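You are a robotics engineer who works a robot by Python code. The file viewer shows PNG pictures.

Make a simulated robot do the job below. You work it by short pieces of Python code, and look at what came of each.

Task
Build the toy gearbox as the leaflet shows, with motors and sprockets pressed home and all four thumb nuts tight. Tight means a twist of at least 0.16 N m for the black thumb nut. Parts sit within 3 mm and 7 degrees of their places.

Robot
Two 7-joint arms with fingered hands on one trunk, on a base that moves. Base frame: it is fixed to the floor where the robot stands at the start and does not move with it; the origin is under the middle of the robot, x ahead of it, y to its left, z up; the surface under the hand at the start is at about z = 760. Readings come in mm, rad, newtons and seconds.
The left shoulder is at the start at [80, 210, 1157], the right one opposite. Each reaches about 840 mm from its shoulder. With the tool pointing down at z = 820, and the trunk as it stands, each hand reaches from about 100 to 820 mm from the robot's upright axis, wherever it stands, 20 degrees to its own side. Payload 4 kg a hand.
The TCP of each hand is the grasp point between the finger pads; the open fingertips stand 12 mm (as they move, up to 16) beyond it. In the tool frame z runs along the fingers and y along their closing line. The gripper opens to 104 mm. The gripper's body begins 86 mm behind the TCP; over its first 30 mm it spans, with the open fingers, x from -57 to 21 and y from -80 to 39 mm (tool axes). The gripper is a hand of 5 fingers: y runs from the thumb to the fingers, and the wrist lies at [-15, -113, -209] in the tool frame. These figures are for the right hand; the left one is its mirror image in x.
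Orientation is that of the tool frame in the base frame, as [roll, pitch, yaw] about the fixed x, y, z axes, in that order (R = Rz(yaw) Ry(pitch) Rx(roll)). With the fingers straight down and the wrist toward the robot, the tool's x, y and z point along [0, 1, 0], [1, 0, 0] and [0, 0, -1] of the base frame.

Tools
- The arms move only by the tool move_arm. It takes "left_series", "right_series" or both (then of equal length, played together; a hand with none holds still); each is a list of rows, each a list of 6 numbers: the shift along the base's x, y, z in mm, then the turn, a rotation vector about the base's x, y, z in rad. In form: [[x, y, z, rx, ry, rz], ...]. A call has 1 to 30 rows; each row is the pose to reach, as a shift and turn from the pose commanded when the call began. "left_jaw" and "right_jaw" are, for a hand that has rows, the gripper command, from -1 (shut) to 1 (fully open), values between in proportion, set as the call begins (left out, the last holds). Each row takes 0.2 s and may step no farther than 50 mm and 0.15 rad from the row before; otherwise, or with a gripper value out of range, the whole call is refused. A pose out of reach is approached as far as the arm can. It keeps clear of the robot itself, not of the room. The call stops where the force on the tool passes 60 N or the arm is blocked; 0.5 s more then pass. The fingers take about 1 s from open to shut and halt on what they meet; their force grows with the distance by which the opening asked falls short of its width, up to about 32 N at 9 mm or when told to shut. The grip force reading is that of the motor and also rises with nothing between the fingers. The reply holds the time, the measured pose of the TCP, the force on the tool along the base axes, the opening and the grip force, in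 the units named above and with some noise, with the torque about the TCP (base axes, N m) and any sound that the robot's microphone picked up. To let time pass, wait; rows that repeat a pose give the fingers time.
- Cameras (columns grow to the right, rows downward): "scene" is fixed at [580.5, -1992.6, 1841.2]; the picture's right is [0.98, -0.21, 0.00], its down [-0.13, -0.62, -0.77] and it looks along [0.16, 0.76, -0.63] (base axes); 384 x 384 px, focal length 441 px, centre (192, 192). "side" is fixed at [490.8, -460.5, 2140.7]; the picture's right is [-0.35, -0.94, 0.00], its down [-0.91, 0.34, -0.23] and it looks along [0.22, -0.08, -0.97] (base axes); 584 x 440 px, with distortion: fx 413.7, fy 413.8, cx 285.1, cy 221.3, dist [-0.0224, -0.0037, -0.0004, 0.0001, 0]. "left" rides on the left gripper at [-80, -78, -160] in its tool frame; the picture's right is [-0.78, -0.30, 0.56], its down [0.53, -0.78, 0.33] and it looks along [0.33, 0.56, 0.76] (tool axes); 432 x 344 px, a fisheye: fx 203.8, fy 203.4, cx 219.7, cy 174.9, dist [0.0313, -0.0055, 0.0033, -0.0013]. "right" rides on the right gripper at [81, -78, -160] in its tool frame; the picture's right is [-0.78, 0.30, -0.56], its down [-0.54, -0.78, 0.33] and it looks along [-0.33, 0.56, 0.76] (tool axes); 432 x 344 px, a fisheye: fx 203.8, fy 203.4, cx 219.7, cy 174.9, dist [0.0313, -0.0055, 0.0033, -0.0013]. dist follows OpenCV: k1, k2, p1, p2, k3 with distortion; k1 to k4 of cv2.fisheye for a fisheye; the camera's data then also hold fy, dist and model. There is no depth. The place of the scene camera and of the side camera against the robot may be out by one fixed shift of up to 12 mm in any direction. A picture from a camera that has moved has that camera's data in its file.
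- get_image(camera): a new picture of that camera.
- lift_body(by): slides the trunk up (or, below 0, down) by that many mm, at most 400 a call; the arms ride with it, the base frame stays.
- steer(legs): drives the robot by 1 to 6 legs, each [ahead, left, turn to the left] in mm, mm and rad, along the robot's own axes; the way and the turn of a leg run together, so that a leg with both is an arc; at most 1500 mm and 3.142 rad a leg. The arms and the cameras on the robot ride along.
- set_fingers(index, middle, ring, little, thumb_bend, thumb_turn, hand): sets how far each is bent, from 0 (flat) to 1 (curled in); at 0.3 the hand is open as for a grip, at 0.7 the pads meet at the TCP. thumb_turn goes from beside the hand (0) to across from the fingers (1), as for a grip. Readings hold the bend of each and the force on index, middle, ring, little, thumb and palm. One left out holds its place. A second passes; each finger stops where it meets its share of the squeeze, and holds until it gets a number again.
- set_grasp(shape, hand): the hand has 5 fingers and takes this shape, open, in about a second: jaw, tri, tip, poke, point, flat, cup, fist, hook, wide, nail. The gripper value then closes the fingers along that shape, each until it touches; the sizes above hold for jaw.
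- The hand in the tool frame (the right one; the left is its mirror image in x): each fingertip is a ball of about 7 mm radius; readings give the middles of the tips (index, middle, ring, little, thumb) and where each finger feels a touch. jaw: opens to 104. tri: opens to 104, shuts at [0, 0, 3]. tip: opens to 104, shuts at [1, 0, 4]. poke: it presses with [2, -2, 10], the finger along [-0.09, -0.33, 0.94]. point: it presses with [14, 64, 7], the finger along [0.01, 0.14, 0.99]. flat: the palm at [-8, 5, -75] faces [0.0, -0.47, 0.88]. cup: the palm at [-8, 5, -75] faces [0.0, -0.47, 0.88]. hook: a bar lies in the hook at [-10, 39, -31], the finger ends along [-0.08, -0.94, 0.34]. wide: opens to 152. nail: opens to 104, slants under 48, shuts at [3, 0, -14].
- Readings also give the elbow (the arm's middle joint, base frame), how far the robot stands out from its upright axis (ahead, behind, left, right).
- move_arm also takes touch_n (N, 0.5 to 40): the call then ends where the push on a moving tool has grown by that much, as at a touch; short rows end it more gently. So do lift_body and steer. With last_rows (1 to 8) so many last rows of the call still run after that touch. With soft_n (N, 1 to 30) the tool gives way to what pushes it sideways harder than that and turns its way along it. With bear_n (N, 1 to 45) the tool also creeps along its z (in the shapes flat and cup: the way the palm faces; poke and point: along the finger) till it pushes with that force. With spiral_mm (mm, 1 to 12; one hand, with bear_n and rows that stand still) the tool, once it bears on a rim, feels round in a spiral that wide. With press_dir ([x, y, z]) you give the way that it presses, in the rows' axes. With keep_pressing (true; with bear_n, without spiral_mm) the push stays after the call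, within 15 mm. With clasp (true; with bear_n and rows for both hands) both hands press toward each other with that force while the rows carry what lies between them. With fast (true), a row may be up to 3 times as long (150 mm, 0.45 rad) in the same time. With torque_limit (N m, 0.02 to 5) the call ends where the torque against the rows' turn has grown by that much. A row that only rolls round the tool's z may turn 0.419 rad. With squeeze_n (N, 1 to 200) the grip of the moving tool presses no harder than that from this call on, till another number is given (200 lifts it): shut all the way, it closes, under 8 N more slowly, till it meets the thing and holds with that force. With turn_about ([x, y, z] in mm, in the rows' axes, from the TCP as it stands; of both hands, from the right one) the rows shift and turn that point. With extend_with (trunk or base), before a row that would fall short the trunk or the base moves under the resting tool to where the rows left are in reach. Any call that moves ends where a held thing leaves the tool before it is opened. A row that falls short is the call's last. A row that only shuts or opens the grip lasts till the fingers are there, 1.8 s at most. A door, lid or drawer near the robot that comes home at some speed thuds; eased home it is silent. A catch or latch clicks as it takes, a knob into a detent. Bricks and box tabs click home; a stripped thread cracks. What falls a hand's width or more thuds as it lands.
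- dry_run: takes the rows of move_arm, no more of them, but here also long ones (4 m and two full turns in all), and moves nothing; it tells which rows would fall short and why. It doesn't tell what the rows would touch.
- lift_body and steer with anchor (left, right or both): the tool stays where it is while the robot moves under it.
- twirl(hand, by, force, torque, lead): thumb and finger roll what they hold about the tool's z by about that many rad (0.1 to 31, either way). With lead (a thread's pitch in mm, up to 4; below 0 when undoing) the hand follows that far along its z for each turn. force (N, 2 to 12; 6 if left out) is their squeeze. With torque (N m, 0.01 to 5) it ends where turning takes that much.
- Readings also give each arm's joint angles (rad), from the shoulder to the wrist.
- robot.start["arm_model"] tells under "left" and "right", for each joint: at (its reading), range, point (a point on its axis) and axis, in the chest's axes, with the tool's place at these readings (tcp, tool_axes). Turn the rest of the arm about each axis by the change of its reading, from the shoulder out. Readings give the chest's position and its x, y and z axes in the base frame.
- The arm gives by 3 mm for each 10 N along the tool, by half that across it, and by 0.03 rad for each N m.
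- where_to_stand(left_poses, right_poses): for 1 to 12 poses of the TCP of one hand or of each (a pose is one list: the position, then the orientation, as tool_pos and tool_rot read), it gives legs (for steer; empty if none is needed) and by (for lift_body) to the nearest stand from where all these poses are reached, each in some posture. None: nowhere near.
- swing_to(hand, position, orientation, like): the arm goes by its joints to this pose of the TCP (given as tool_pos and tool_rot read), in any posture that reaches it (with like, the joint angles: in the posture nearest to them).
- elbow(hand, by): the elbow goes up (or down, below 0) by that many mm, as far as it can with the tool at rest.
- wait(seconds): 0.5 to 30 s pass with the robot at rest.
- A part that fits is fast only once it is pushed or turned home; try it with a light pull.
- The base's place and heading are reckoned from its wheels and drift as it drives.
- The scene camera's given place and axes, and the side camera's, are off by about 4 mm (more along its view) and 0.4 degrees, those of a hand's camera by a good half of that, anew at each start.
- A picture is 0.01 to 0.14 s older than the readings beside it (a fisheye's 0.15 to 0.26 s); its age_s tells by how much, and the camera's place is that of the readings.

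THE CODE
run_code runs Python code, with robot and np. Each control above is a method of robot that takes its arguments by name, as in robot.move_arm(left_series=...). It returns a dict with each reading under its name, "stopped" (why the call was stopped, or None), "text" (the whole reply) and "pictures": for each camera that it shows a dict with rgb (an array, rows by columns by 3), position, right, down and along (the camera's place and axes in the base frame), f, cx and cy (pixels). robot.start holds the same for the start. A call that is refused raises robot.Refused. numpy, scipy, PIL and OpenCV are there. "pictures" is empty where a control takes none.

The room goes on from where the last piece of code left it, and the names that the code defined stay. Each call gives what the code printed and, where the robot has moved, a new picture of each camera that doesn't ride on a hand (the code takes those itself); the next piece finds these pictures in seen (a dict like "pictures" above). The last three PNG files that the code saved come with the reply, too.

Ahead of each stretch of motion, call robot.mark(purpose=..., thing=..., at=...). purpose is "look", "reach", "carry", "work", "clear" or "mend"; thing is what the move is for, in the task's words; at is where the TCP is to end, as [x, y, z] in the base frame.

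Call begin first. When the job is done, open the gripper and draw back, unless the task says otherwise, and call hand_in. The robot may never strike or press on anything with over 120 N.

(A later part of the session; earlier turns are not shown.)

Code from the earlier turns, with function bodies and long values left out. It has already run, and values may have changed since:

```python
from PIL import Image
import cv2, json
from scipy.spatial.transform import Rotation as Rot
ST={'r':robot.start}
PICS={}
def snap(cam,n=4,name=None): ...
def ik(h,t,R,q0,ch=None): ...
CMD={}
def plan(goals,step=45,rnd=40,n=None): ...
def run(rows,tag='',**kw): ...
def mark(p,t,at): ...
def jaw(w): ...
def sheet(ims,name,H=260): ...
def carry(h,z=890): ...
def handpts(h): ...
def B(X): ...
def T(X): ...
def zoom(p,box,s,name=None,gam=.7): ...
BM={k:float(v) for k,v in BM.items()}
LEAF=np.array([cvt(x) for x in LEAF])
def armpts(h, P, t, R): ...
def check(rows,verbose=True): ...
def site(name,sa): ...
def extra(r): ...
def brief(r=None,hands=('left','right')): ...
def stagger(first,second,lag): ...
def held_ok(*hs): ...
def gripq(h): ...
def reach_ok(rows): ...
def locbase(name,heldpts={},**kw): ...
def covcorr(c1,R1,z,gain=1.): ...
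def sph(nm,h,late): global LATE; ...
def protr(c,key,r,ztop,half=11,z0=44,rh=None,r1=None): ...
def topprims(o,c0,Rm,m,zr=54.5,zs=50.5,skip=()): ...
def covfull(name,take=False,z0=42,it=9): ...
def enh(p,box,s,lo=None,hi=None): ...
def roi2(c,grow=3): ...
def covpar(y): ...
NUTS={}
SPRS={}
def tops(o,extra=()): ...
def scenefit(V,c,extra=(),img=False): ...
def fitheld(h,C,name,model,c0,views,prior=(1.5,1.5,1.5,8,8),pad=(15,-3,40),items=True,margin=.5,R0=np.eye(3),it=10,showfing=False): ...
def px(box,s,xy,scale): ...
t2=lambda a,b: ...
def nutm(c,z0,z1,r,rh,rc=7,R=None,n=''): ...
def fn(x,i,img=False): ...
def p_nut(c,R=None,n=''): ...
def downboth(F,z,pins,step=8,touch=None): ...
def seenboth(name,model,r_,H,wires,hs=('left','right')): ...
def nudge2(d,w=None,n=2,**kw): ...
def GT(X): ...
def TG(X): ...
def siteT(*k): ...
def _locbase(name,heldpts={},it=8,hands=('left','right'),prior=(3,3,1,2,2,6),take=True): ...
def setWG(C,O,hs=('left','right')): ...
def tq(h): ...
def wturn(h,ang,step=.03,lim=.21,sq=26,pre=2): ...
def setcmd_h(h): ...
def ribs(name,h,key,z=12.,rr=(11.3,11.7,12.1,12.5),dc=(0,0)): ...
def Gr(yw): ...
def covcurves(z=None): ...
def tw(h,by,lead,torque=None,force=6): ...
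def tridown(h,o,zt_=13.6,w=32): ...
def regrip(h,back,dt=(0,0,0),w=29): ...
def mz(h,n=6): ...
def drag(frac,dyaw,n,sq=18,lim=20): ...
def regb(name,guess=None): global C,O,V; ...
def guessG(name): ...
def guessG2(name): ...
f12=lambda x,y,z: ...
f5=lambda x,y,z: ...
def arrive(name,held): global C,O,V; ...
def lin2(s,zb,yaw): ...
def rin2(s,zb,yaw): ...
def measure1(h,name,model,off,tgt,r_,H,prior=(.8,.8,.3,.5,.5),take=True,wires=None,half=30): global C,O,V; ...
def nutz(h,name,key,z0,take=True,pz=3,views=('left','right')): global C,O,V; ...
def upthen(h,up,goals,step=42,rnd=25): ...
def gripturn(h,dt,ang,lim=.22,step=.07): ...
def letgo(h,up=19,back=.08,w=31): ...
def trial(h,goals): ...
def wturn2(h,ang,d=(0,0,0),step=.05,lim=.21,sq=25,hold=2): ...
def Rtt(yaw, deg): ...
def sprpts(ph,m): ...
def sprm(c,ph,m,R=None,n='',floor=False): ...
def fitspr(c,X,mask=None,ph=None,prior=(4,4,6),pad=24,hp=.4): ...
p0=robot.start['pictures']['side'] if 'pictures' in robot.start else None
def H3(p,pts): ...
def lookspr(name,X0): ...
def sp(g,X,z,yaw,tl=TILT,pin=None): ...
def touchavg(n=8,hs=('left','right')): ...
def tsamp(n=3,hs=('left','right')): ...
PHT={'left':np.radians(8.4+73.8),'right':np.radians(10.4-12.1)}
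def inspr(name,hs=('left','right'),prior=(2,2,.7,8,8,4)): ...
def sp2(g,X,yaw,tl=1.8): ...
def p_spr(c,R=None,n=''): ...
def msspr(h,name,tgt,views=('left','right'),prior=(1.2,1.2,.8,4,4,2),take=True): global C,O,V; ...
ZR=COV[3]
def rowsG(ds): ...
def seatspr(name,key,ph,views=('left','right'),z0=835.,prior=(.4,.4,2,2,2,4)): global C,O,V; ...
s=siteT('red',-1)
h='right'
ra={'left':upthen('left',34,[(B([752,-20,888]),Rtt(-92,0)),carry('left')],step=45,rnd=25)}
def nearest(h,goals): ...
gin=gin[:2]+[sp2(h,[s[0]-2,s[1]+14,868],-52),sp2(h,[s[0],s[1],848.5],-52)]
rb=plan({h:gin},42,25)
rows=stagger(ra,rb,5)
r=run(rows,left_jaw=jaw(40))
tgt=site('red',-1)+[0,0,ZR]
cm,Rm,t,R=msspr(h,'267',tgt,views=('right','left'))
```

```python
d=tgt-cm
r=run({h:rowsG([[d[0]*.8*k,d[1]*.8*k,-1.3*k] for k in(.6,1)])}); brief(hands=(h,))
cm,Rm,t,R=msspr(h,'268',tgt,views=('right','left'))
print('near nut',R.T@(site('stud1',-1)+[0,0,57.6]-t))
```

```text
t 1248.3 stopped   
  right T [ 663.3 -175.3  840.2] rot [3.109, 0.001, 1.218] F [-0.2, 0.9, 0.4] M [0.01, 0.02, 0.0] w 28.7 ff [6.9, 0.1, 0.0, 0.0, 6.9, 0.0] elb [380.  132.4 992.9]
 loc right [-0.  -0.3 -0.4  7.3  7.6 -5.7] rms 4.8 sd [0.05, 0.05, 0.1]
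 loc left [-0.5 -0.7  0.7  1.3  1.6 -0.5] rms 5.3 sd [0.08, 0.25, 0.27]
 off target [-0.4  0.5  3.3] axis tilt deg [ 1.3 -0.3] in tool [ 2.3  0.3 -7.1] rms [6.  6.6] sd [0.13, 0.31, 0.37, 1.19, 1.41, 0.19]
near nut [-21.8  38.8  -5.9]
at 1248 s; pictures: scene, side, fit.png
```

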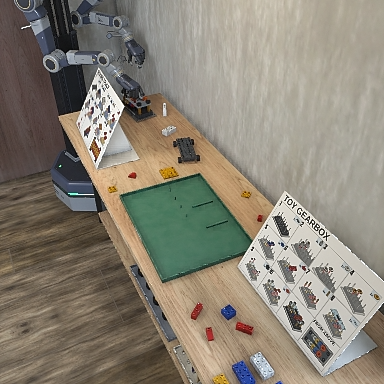

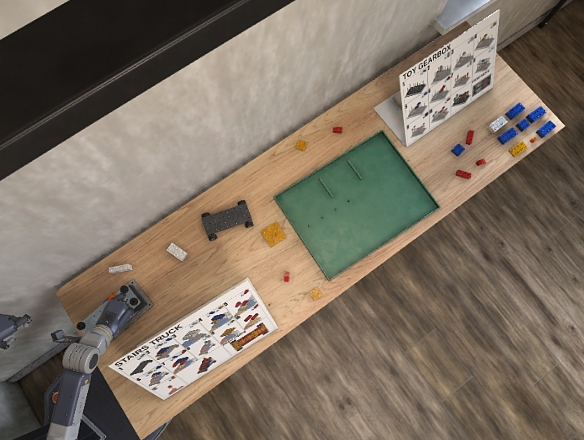

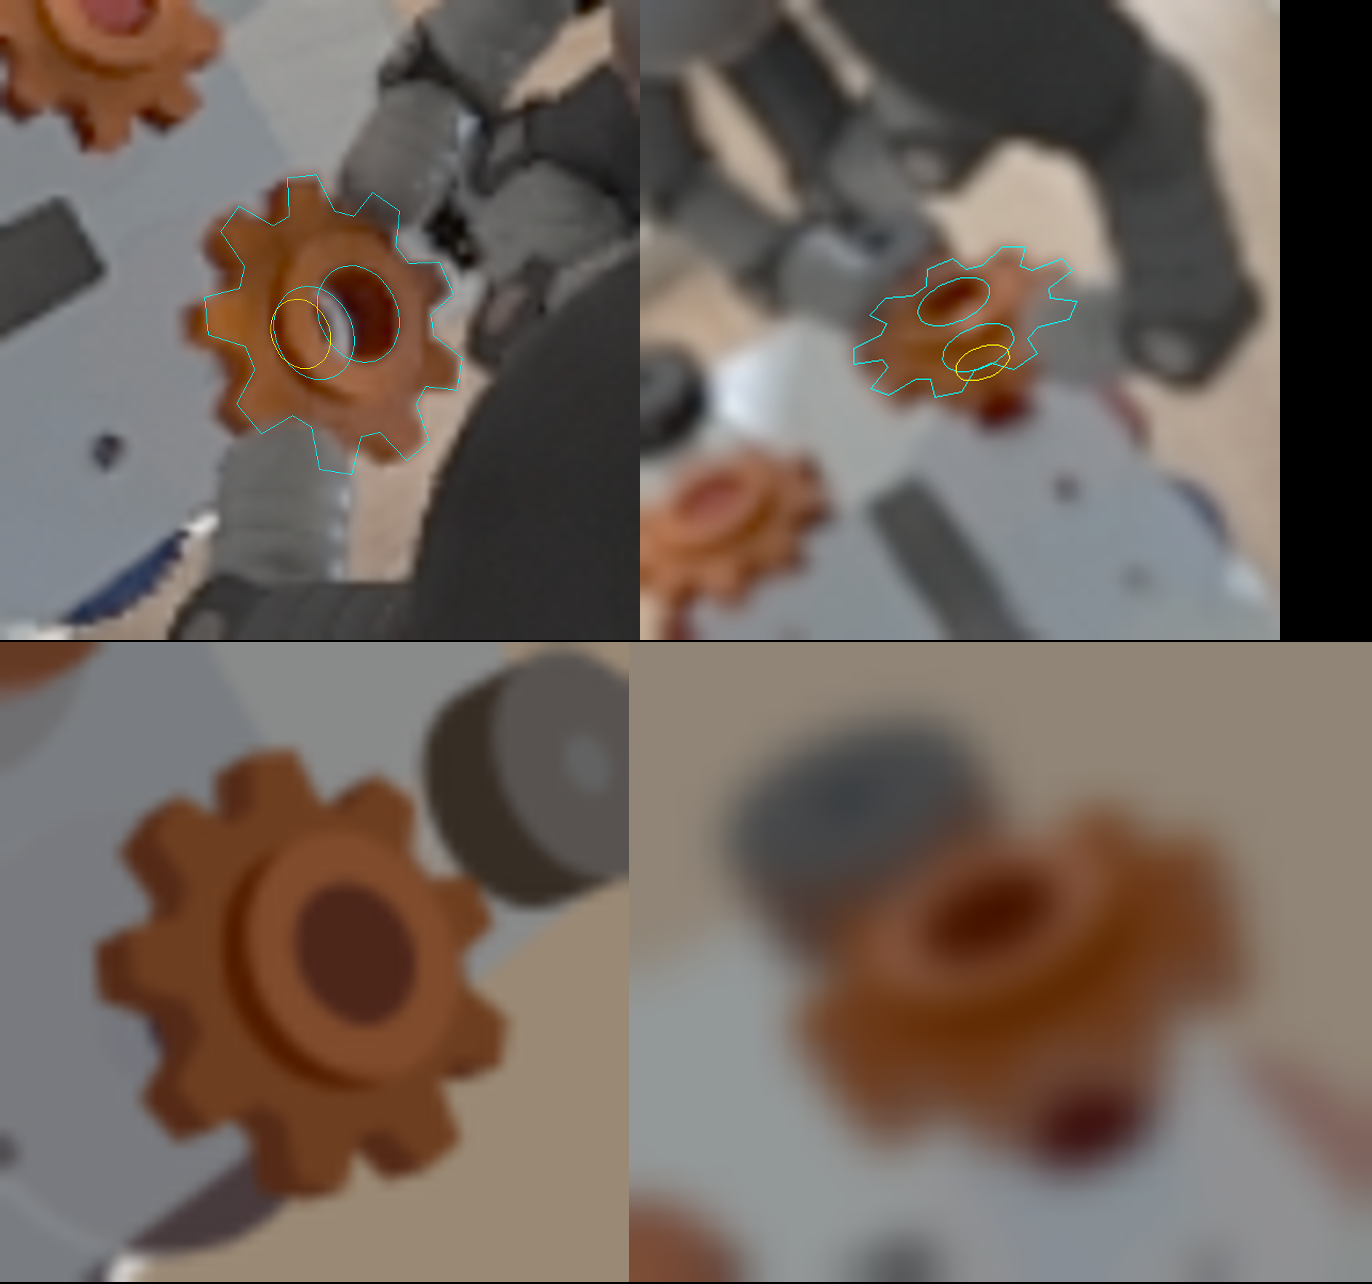

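```python
r=run({h:rowsG([[.2,-.3,-z] for z in(1,2,3,4,5.2,6.4,7.7,9,10.2)])},touch_n=3); brief(hands=(h,)); extra(r); gripq(h)
cm,Rm,t,R=msspr(h,'269',tgt,views=('right','left'))
```

```text
t 1250.4 stopped stopped in row 8 (right hand): the force on the tool changed by as muc  
  right T [ 662.3 -175.9  835. ] rot [3.109, 0.001, 1.218] F [1.0, -0.4, 1.1] M [0.02, -0.02, -0.05] w 28.8 ff [7.8, 0.0, 0.0, 0.0, 6.9, 0.0] elb [379.8 132.1 995.2]
['stops so far: 1', "stopped in row 8 (right hand): the force on the tool changed by as much as was asked; the commanded pose now lies on the row's line, as far along as the tool got"]
  right w 28.8 F 7.8 6.9 tips [  3.7  20.4 -13.7] [  3.2 -22.6 -15.1] mid [  3.5  -1.1 -14.4] touch [1.4, 17.3, -14.1] [2.7, -17.6, -15.2]
 loc right [-0.5 -0.7 -0.3  5.9  5.6 -4.1] rms 4.8 sd [0.04, 0.05, 0.09]
 loc left [-0.4 -0.6  0.5  2.3  0.3 -0.7] rms 5.3 sd [0.08, 0.2, 0.23]
 off target [-1.1 -0.3 -0.7] axis tilt deg [ 0.5 -1.1] in tool [ 2.3  0.6 -7.9] rms [4.9 5.9] sd [0.13, 0.3, 0.37, 1.13, 1.51, 0.17]
at 1250 s; pictures: scene, side, fit.png
```

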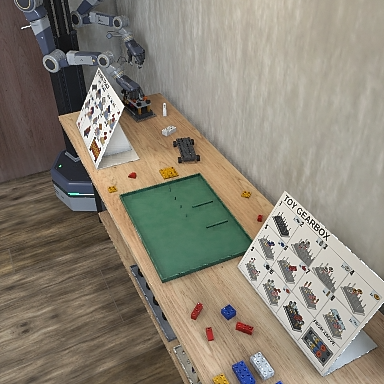

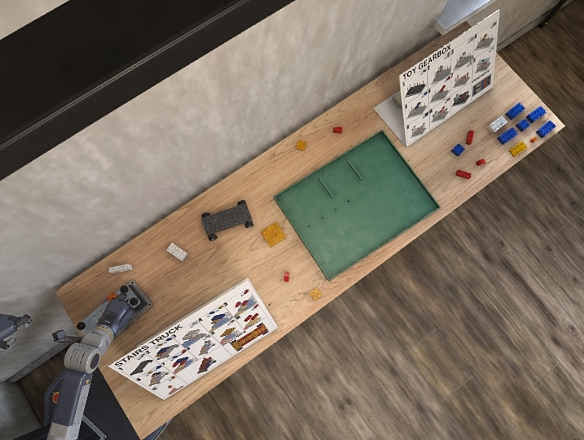

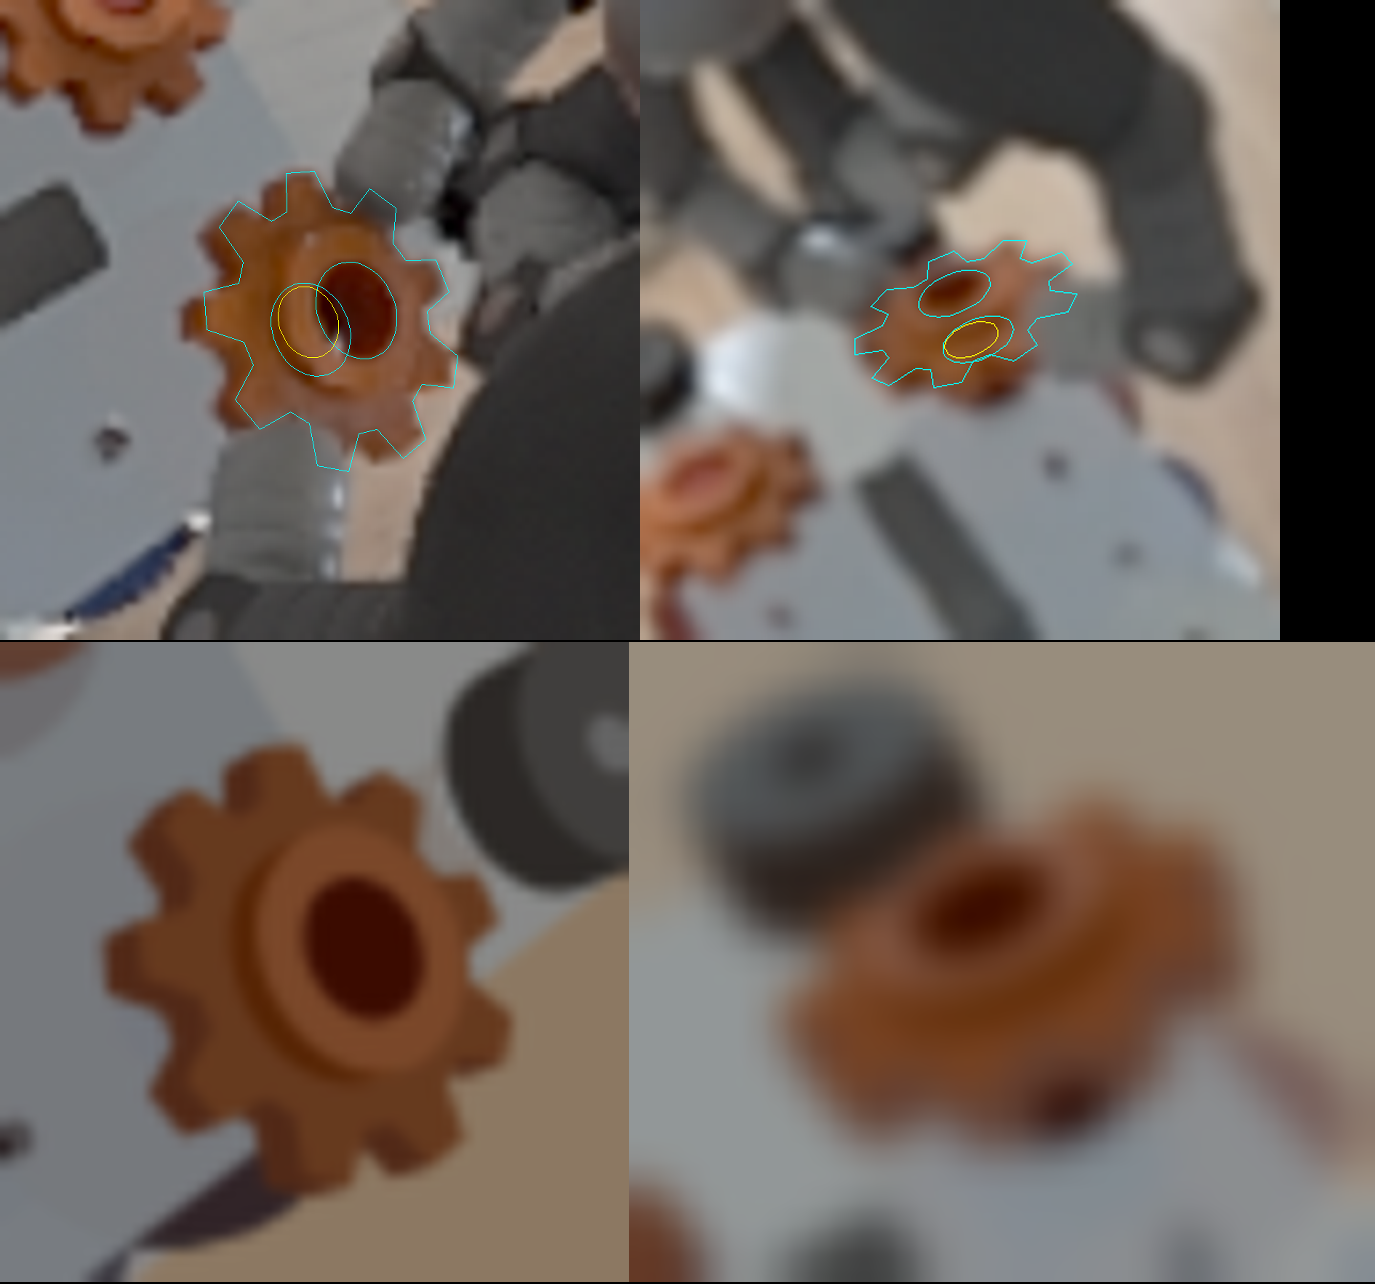

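```python
r=run({h:rowsG([[.8,.2,.3],[1.2,.3,.2]]+[[1.2,.3,-z] for z in(.8,1.8,3,4.2,5.4,6.6)])},touch_n=3); brief(hands=(h,)); extra(r); gripq(h)
cm,Rm,t,R=msspr(h,'270',tgt,views=('right','left'))
```

```text
t 1252.3 stopped   
  right T [ 665.3 -175.1  829.2] rot [3.109, -0.001, 1.218] F [-0.5, -1.2, -0.3] M [-0.03, -0.01, -0.03] w 28.9 ff [7.6, 0.0, 0.0, 0.1, 6.8, 0.0] elb [379.8 132.1 995.2]
['stops so far: 1']
  right w 28.9 F 7.6 6.8 tips [  3.7  20.4 -13.7] [  2.  -22.9 -15.4] mid [  2.9  -1.2 -14.6] touch [1.5, 17.7, -13.6] [3.4, -16.2, -15.0]
 loc right [-1.6 -1.2  0.1  7.8  4.2 -4.3] rms 4.8 sd [0.05, 0.05, 0.09]
 loc left [-0.4 -0.6  0.6  3.4  0.4  0.6] rms 5.2 sd [0.08, 0.18, 0.22]
 off target [-0.2 -0.9 -7.4] axis tilt deg [ 1.2 -0.5] in tool [ 1.9  0.9 -6.8] rms [4.9 6.7] sd [0.12, 0.32, 0.4, 1.03, 1.39, 0.16]
at 1252 s; pictures: scene, side, fit.png
```

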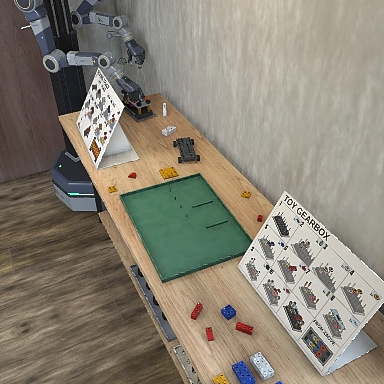

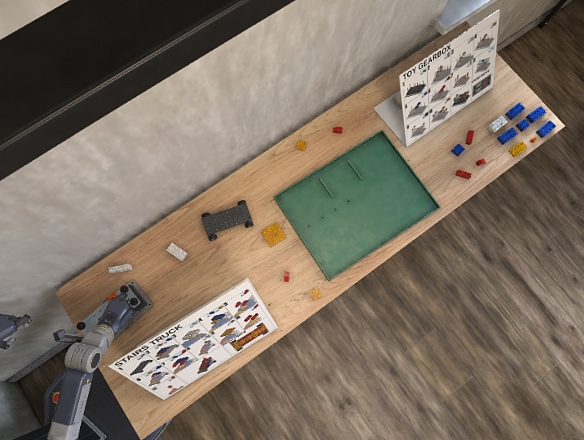

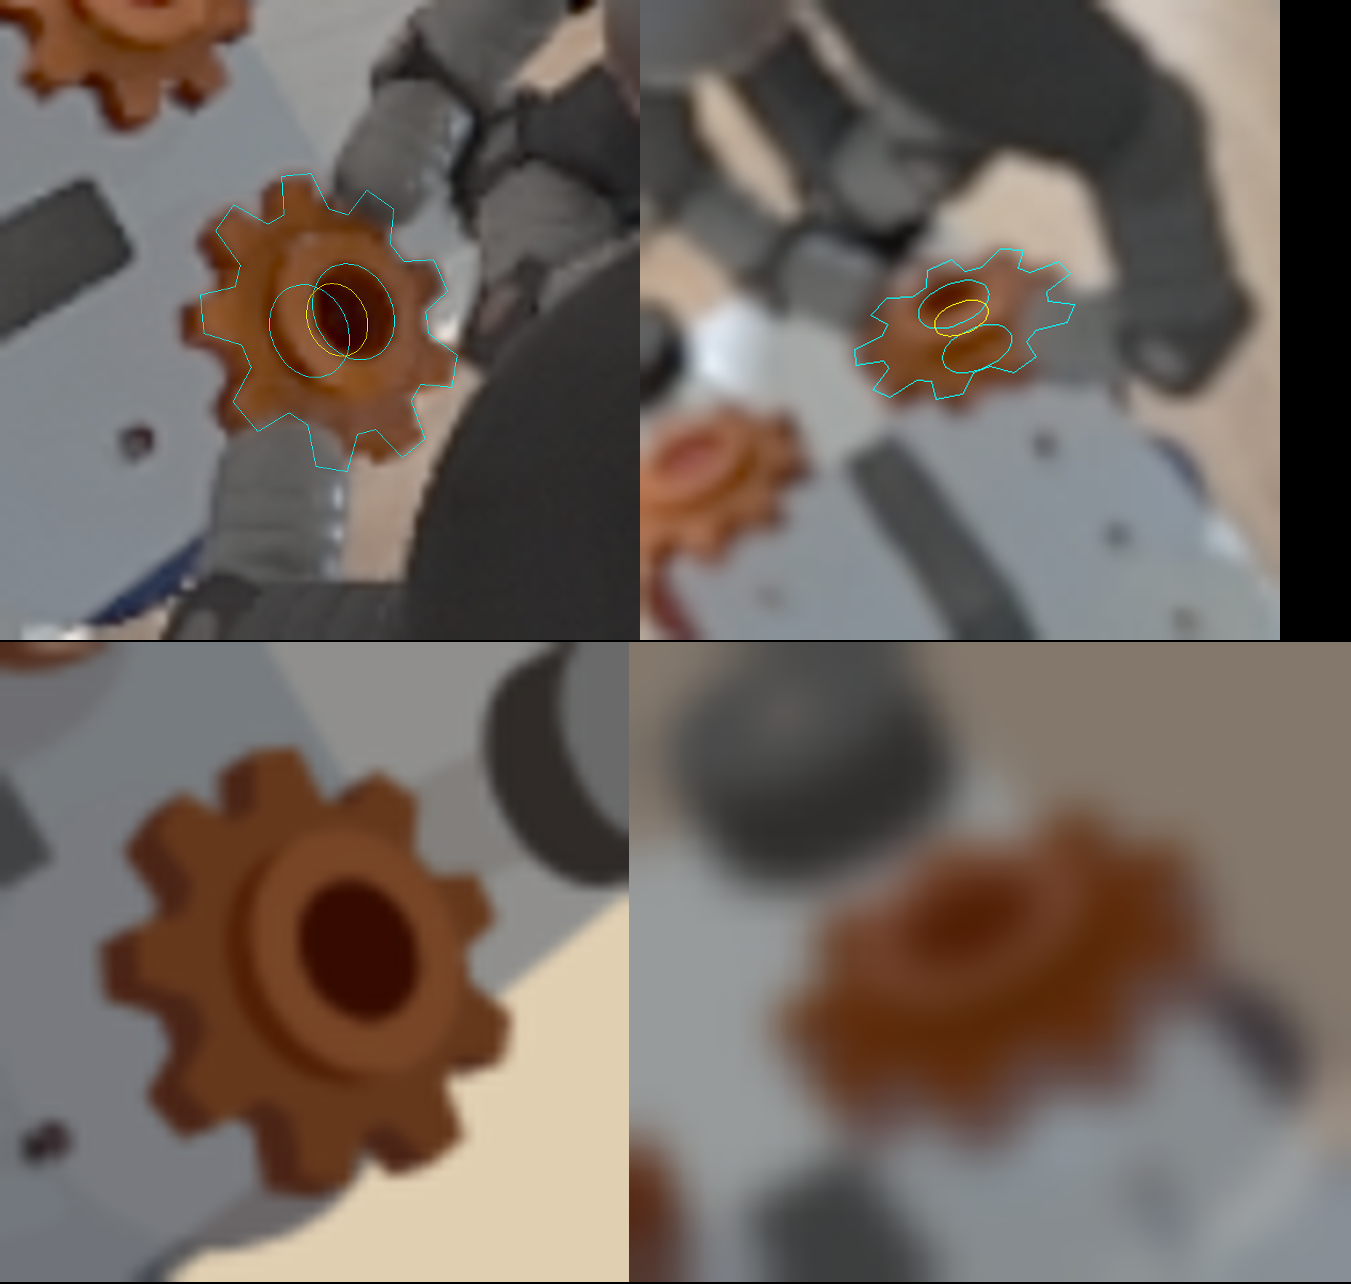

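```python
r=run({h:rowsG([[0,.2,-z] for z in(1,2,3,4)])},touch_n=3); brief(hands=(h,)); extra(r); gripq(h)
mark('work','orange sprocket',CMD[h][0]+[0,0,8])
r=run({h:rowsG([[0,0,z] for z in(.4,1,3.5,9,14,16)])},right_jaw=jaw(37)); brief(hands=(h,)); extra(r)
ph0=np.arctan2(R[1,1],R[0,1])+PHT['right']
cs,phN,t,R=seatspr('271',('red',-1),ph0,views=('right','left'))
```

```text
t 1254.0 stopped stopped in row 4 (right hand): the force on the tool changed by as muc | HEARD snap
  right T [ 664.5 -175.8  826.6] rot [3.109, -0.001, 1.216] F [1.9, -1.2, 0.5] M [0.01, 0.0, -0.04] w 29.1 ff [8.1, 0.0, 0.0, 0.0, 6.0, 0.0] elb [381.  133.4 991.5]
['heard: snap', 'stops so far: 1', "stopped in row 4 (right hand): the force on the tool changed by as much as was asked; the commanded pose now lies on the row's line, as far along as the tool got"]
  right w 29.1 F 8.1 6.0 tips [  2.9  22.9 -14.2] [  2.  -22.9 -15.4] mid [  2.5   0.  -14.8] touch [2.2, 17.1, -14.6] [2.2, -16.9, -14.5]
t 1256.0 stopped   
  right T [ 663.3 -174.7  841.4] rot [3.109, 0.001, 1.218] F [-0.7, -0.6, -0.3] M [-0.03, 0.02, 0.02] w 36.9 ff [0.0, 0.0, 0.1, 0.1, 0.0, 0.0] elb [379.9 130.5 995.6]
['stops so far: 1']
 loc right [-0.3 -0.2 -0.6  6.5  5.3 -4.6] rms 4.8 sd [0.04, 0.05, 0.1]
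 loc left [-0.4 -0.2  1.   3.6 -1.3 -0.4] rms 5.4 sd [0.08, 0.19, 0.21]
 sprocket [ -0.1  -0.2 835. ] tilt deg [ 0.9 -1.9] ph -59.1 in tool [2.1 0.6 5.8] rms [6.5 7.6] sd [0.1, 0.23, 0.33, 0.8, 1.05, 0.12]
at 1256 s; pictures: scene, side, fit.png
```

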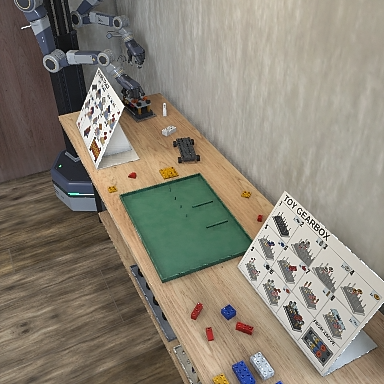

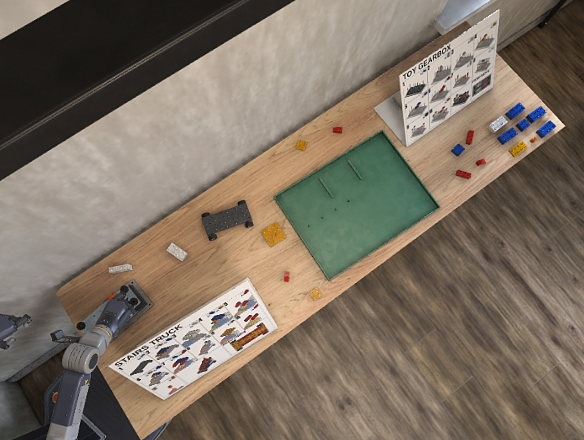

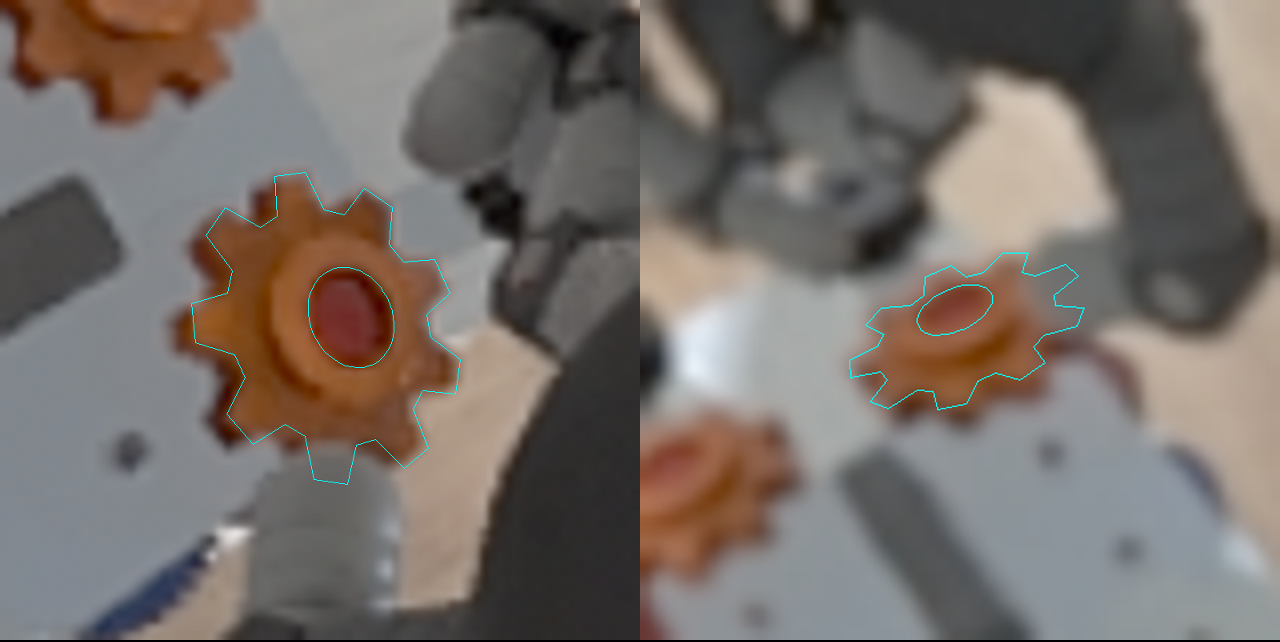

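```python
r=run({h:rowsG([[0,0,1.5],[0,0,2]])},right_jaw=jaw(12),squeeze_n=200); brief(hands=(h,))
r=run({h:[[0,0,-z,0,0,0] for z in(2,4,5.5,7,8.5,10,11.5,13,14.5)]},touch_n=17); brief(hands=(h,)); extra(r); gripq(h)
cs,phN,t,R=seatspr('272',('red',-1),phN,views=('right','left'))
```

```text
t 1256.9 stopped   
  right T [ 662.7 -174.3  843.9] rot [3.109, 0.001, 1.218] F [-0.1, -0.1, 0.0] M [-0.03, 0.03, 0.0] w 17.1 ff [0.0, 0.0, 0.1, 0.0, 0.0, 0.1] elb [379.9 130.5 995.6]
t 1259.0 stopped   
  right T [ 664.1 -175.3  837.1] rot [3.099, -0.001, 1.214] F [-0.5, 0.2, 11.5] M [0.04, 0.0, -0.01] w 13.0 ff [5.6, 0.1, 0.0, 0.1, 7.0, 0.1] elb [377.9 131.1 994.8]
['stops so far: 1']
  right w 13.0 F 5.6 7.0 tips [  2.6  12.6 -13.4] [  2.1 -13.9 -16.1] mid [  2.4  -0.7 -14.8] touch [6.9, 8.1, -8.3] [-0.4, -10.0, -8.6]
 loc right [-0.6 -1.2 -0.1  8.2  7.5 -2.7] rms 4.8 sd [0.04, 0.05, 0.1]
 loc left [-1.1 -0.6  0.9  4.8  1.5 -0. ] rms 5.3 sd [0.09, 0.19, 0.22]
 sprocket [ -0.1  -0.5 834.6] tilt deg [ 0.7 -2.8] ph -58.9 in tool [ 1.4 -0.3  1.8] rms [5.5 8. ] sd [0.12, 0.27, 0.36, 1.17, 1.2, 0.17]
at 1259 s; pictures: scene, side, fit.png
```

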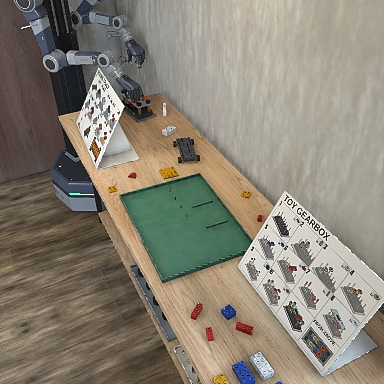

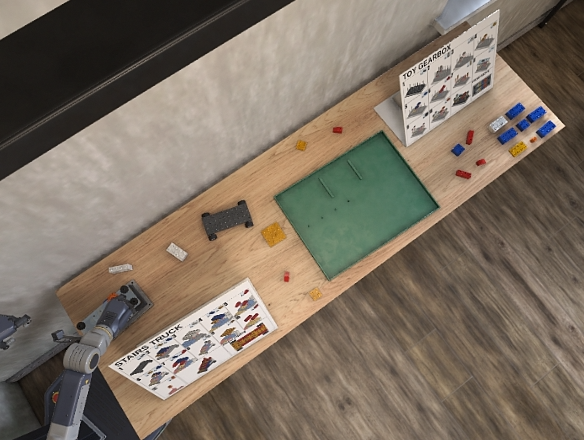

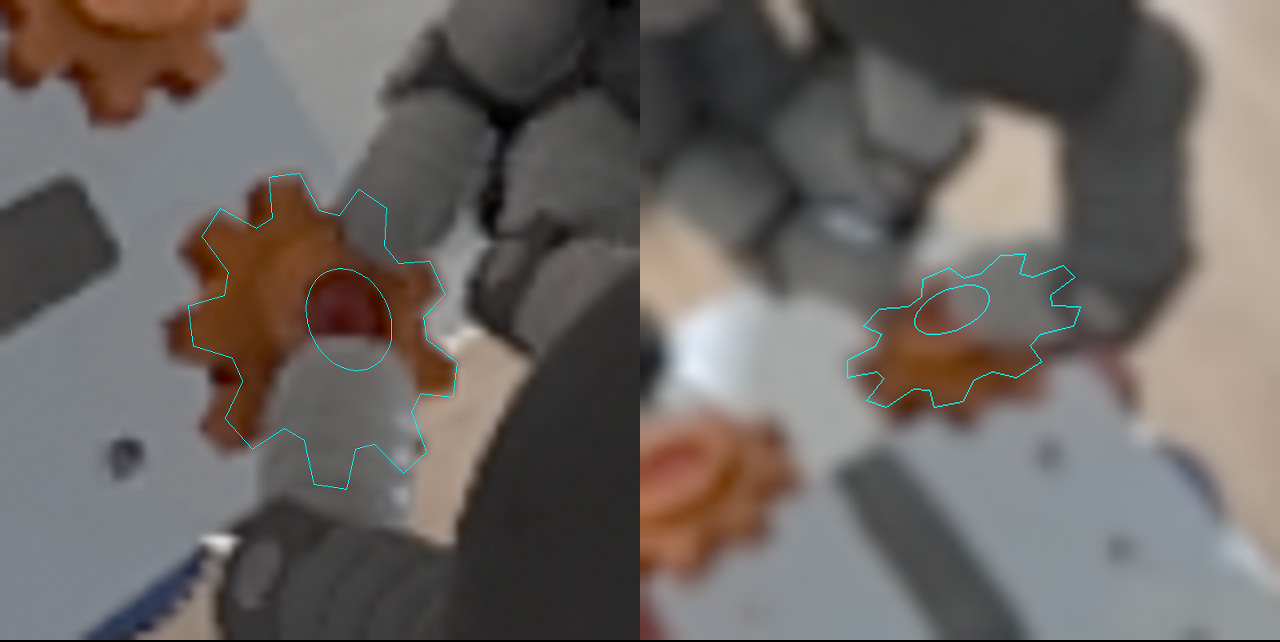

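```python
SPRS[('red',-1)]=835.-BM['zt']
rows={h:upthen(h,34,[(B([640,-85,886]),Rtt(-56,1)),(B([545,-12,890]),Rtt(-63,0)),carry(h)],step=45,rnd=25)}
check(rows); print(len(rows[h])); assert reach_ok(rows)
mark('clear','orange sprocket',carry(h)[0])
r=run({h:rows[h][:3]}); 
rest=rows[h][3:].copy(); rest[:,:3]-=rows[h][2,:3]
r=run({h:rest},right_jaw=jaw(46)); brief(); extra(r)
C,O,V=locbase('273',{},prior=(4,4,1,2,2,12)); setWG(C,O)
sheet([zoom(PICS['l273'],(220,30,360,170),6),zoom(PICS['r273'],(30,0,200,130),6)],'a.png',660)
p1=snap('side',6); sheet([zoom(p,(0,0,584,440),2,gam=1) for p in(p0,p1)],'b.png',600)
```

```text
right leaf/wall/table [ 17.2 170.7 172.7] ik 0.0 elbow [ 147.1  308.6 1088.5]
arm-arm 48
14
t 1262.7 stopped   
  left T [780.1  86.7 891.4] rot [3.141, 0.001, 0.82] F [-0.6, -0.4, 0.5] M [0.0, -0.01, -0.01] w 41.6 ff [0.0, 0.0, 0.0, 0.1, 0.0, 0.0] elb [ 624.3  462.7 1074.5]
  right T [389.1 -19.7 892.3] rot [3.139, 0.004, 0.818] F [0.5, -1.2, 0.5] M [0.0, 0.05, 0.02] w 47.6 ff [0.1, 0.0, 0.0, 0.1, 0.1, 0.0] elb [ 142.2  310.5 1096.1]
['stops so far: 1']
 loc left [-1.1 -0.3 -0.2  3.2 -0.8 -1.8] rms 6.5 sd [0.08, 0.15, 0.18]
 loc right [ 1.3  1.7 -2.2  1.9 -4.7  4. ] rms 7.6 sd [0.1, 0.1, 0.11]
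 gearbox moved [ 6.6 40.8  0. ] deg 5.23
at 1263 s; pictures: scene, side, a.png, b.png
```

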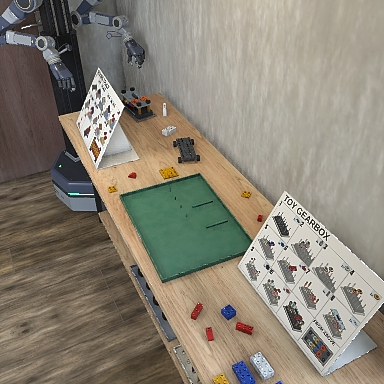

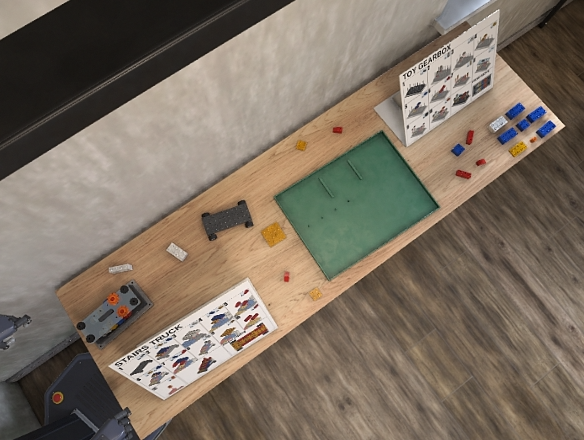

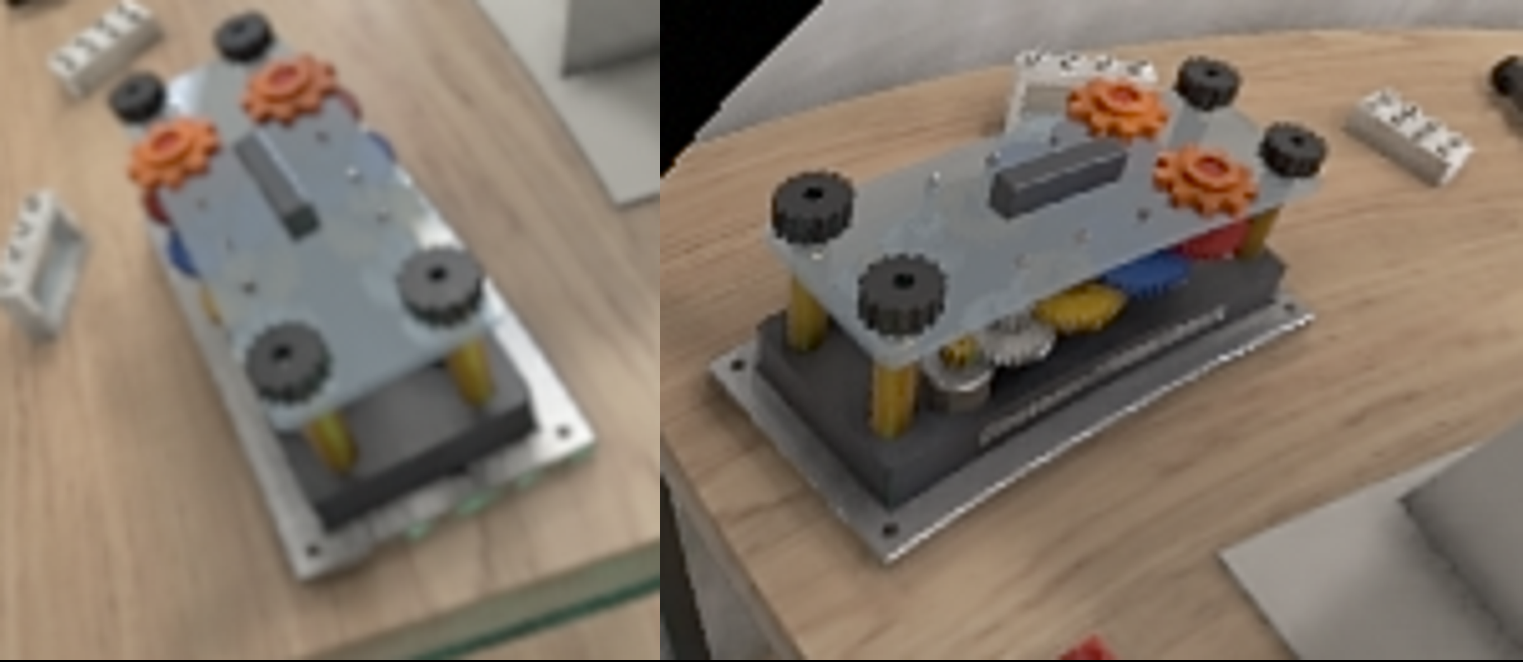

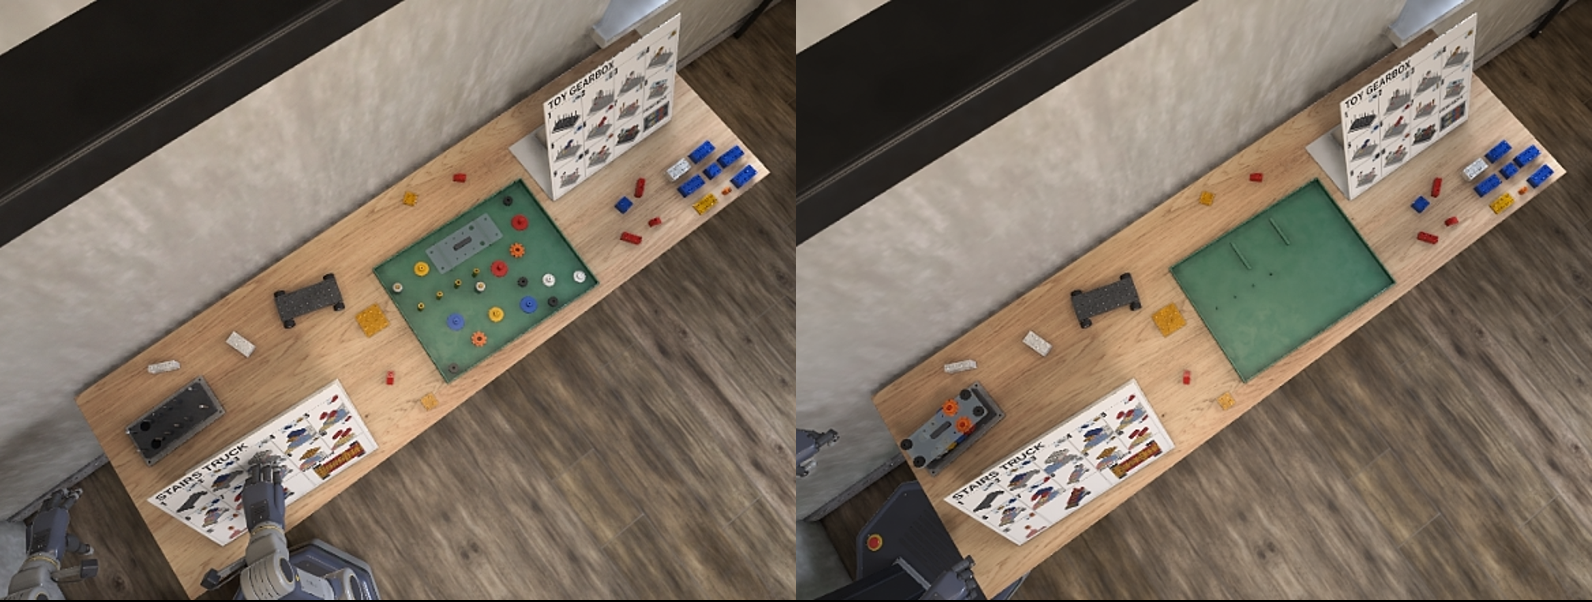

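```python
a=cv2.GaussianBlur(np.asarray(p0['rgb']).astype(np.float32),(0,0),1); b=cv2.GaussianBlur(np.asarray(p1['rgb']).astype(np.float32),(0,0),1)
b*=np.median(a.reshape(-1,3),0)/np.median(b.reshape(-1,3),0)
Image.fromarray(cv2.resize(np.clip(np.abs(a-b).max(2)*5,0,255).astype(np.uint8),None,fx=2,fy=2)).save('b.png')
for key in list(NUTS):
    s=site(*key); kp=NUTS.pop(key)
    cm,Rm,x,e,sd,ims=fitheld('right',C,'273',p_nut,np.r_[s[:2],832.6],('left','right'),prior=(.5,.5,2,.3,.3),pad=(15,-3,17),margin=-.5); NUTS[key]=kp
    print(key,(cm-np.r_[s[:2],0]).round(1),sd[2].round(2))
```

```text
('stud0', 1) [  0.3  -0.1 832.4] 0.25
('stud1', 1) [  0.3  -0.4 832.4] 0.29
('stud1', -1) [  0.4  -0.4 832.3] 0.3
('stud0', -1) [  0.2  -0.1 832.4] 0.24
at 1263 s; pictures: b.png
```

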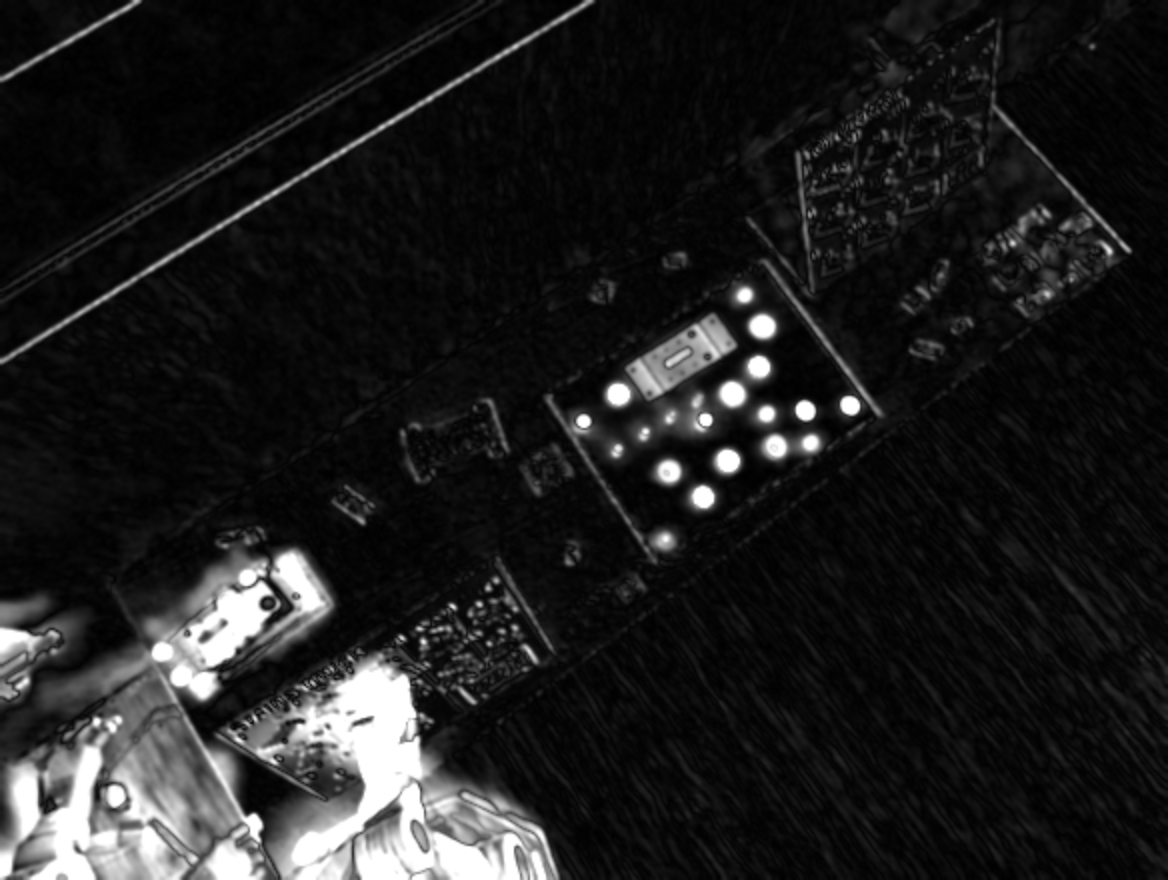

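Request:
hand_in()

```text
Handed in.
```

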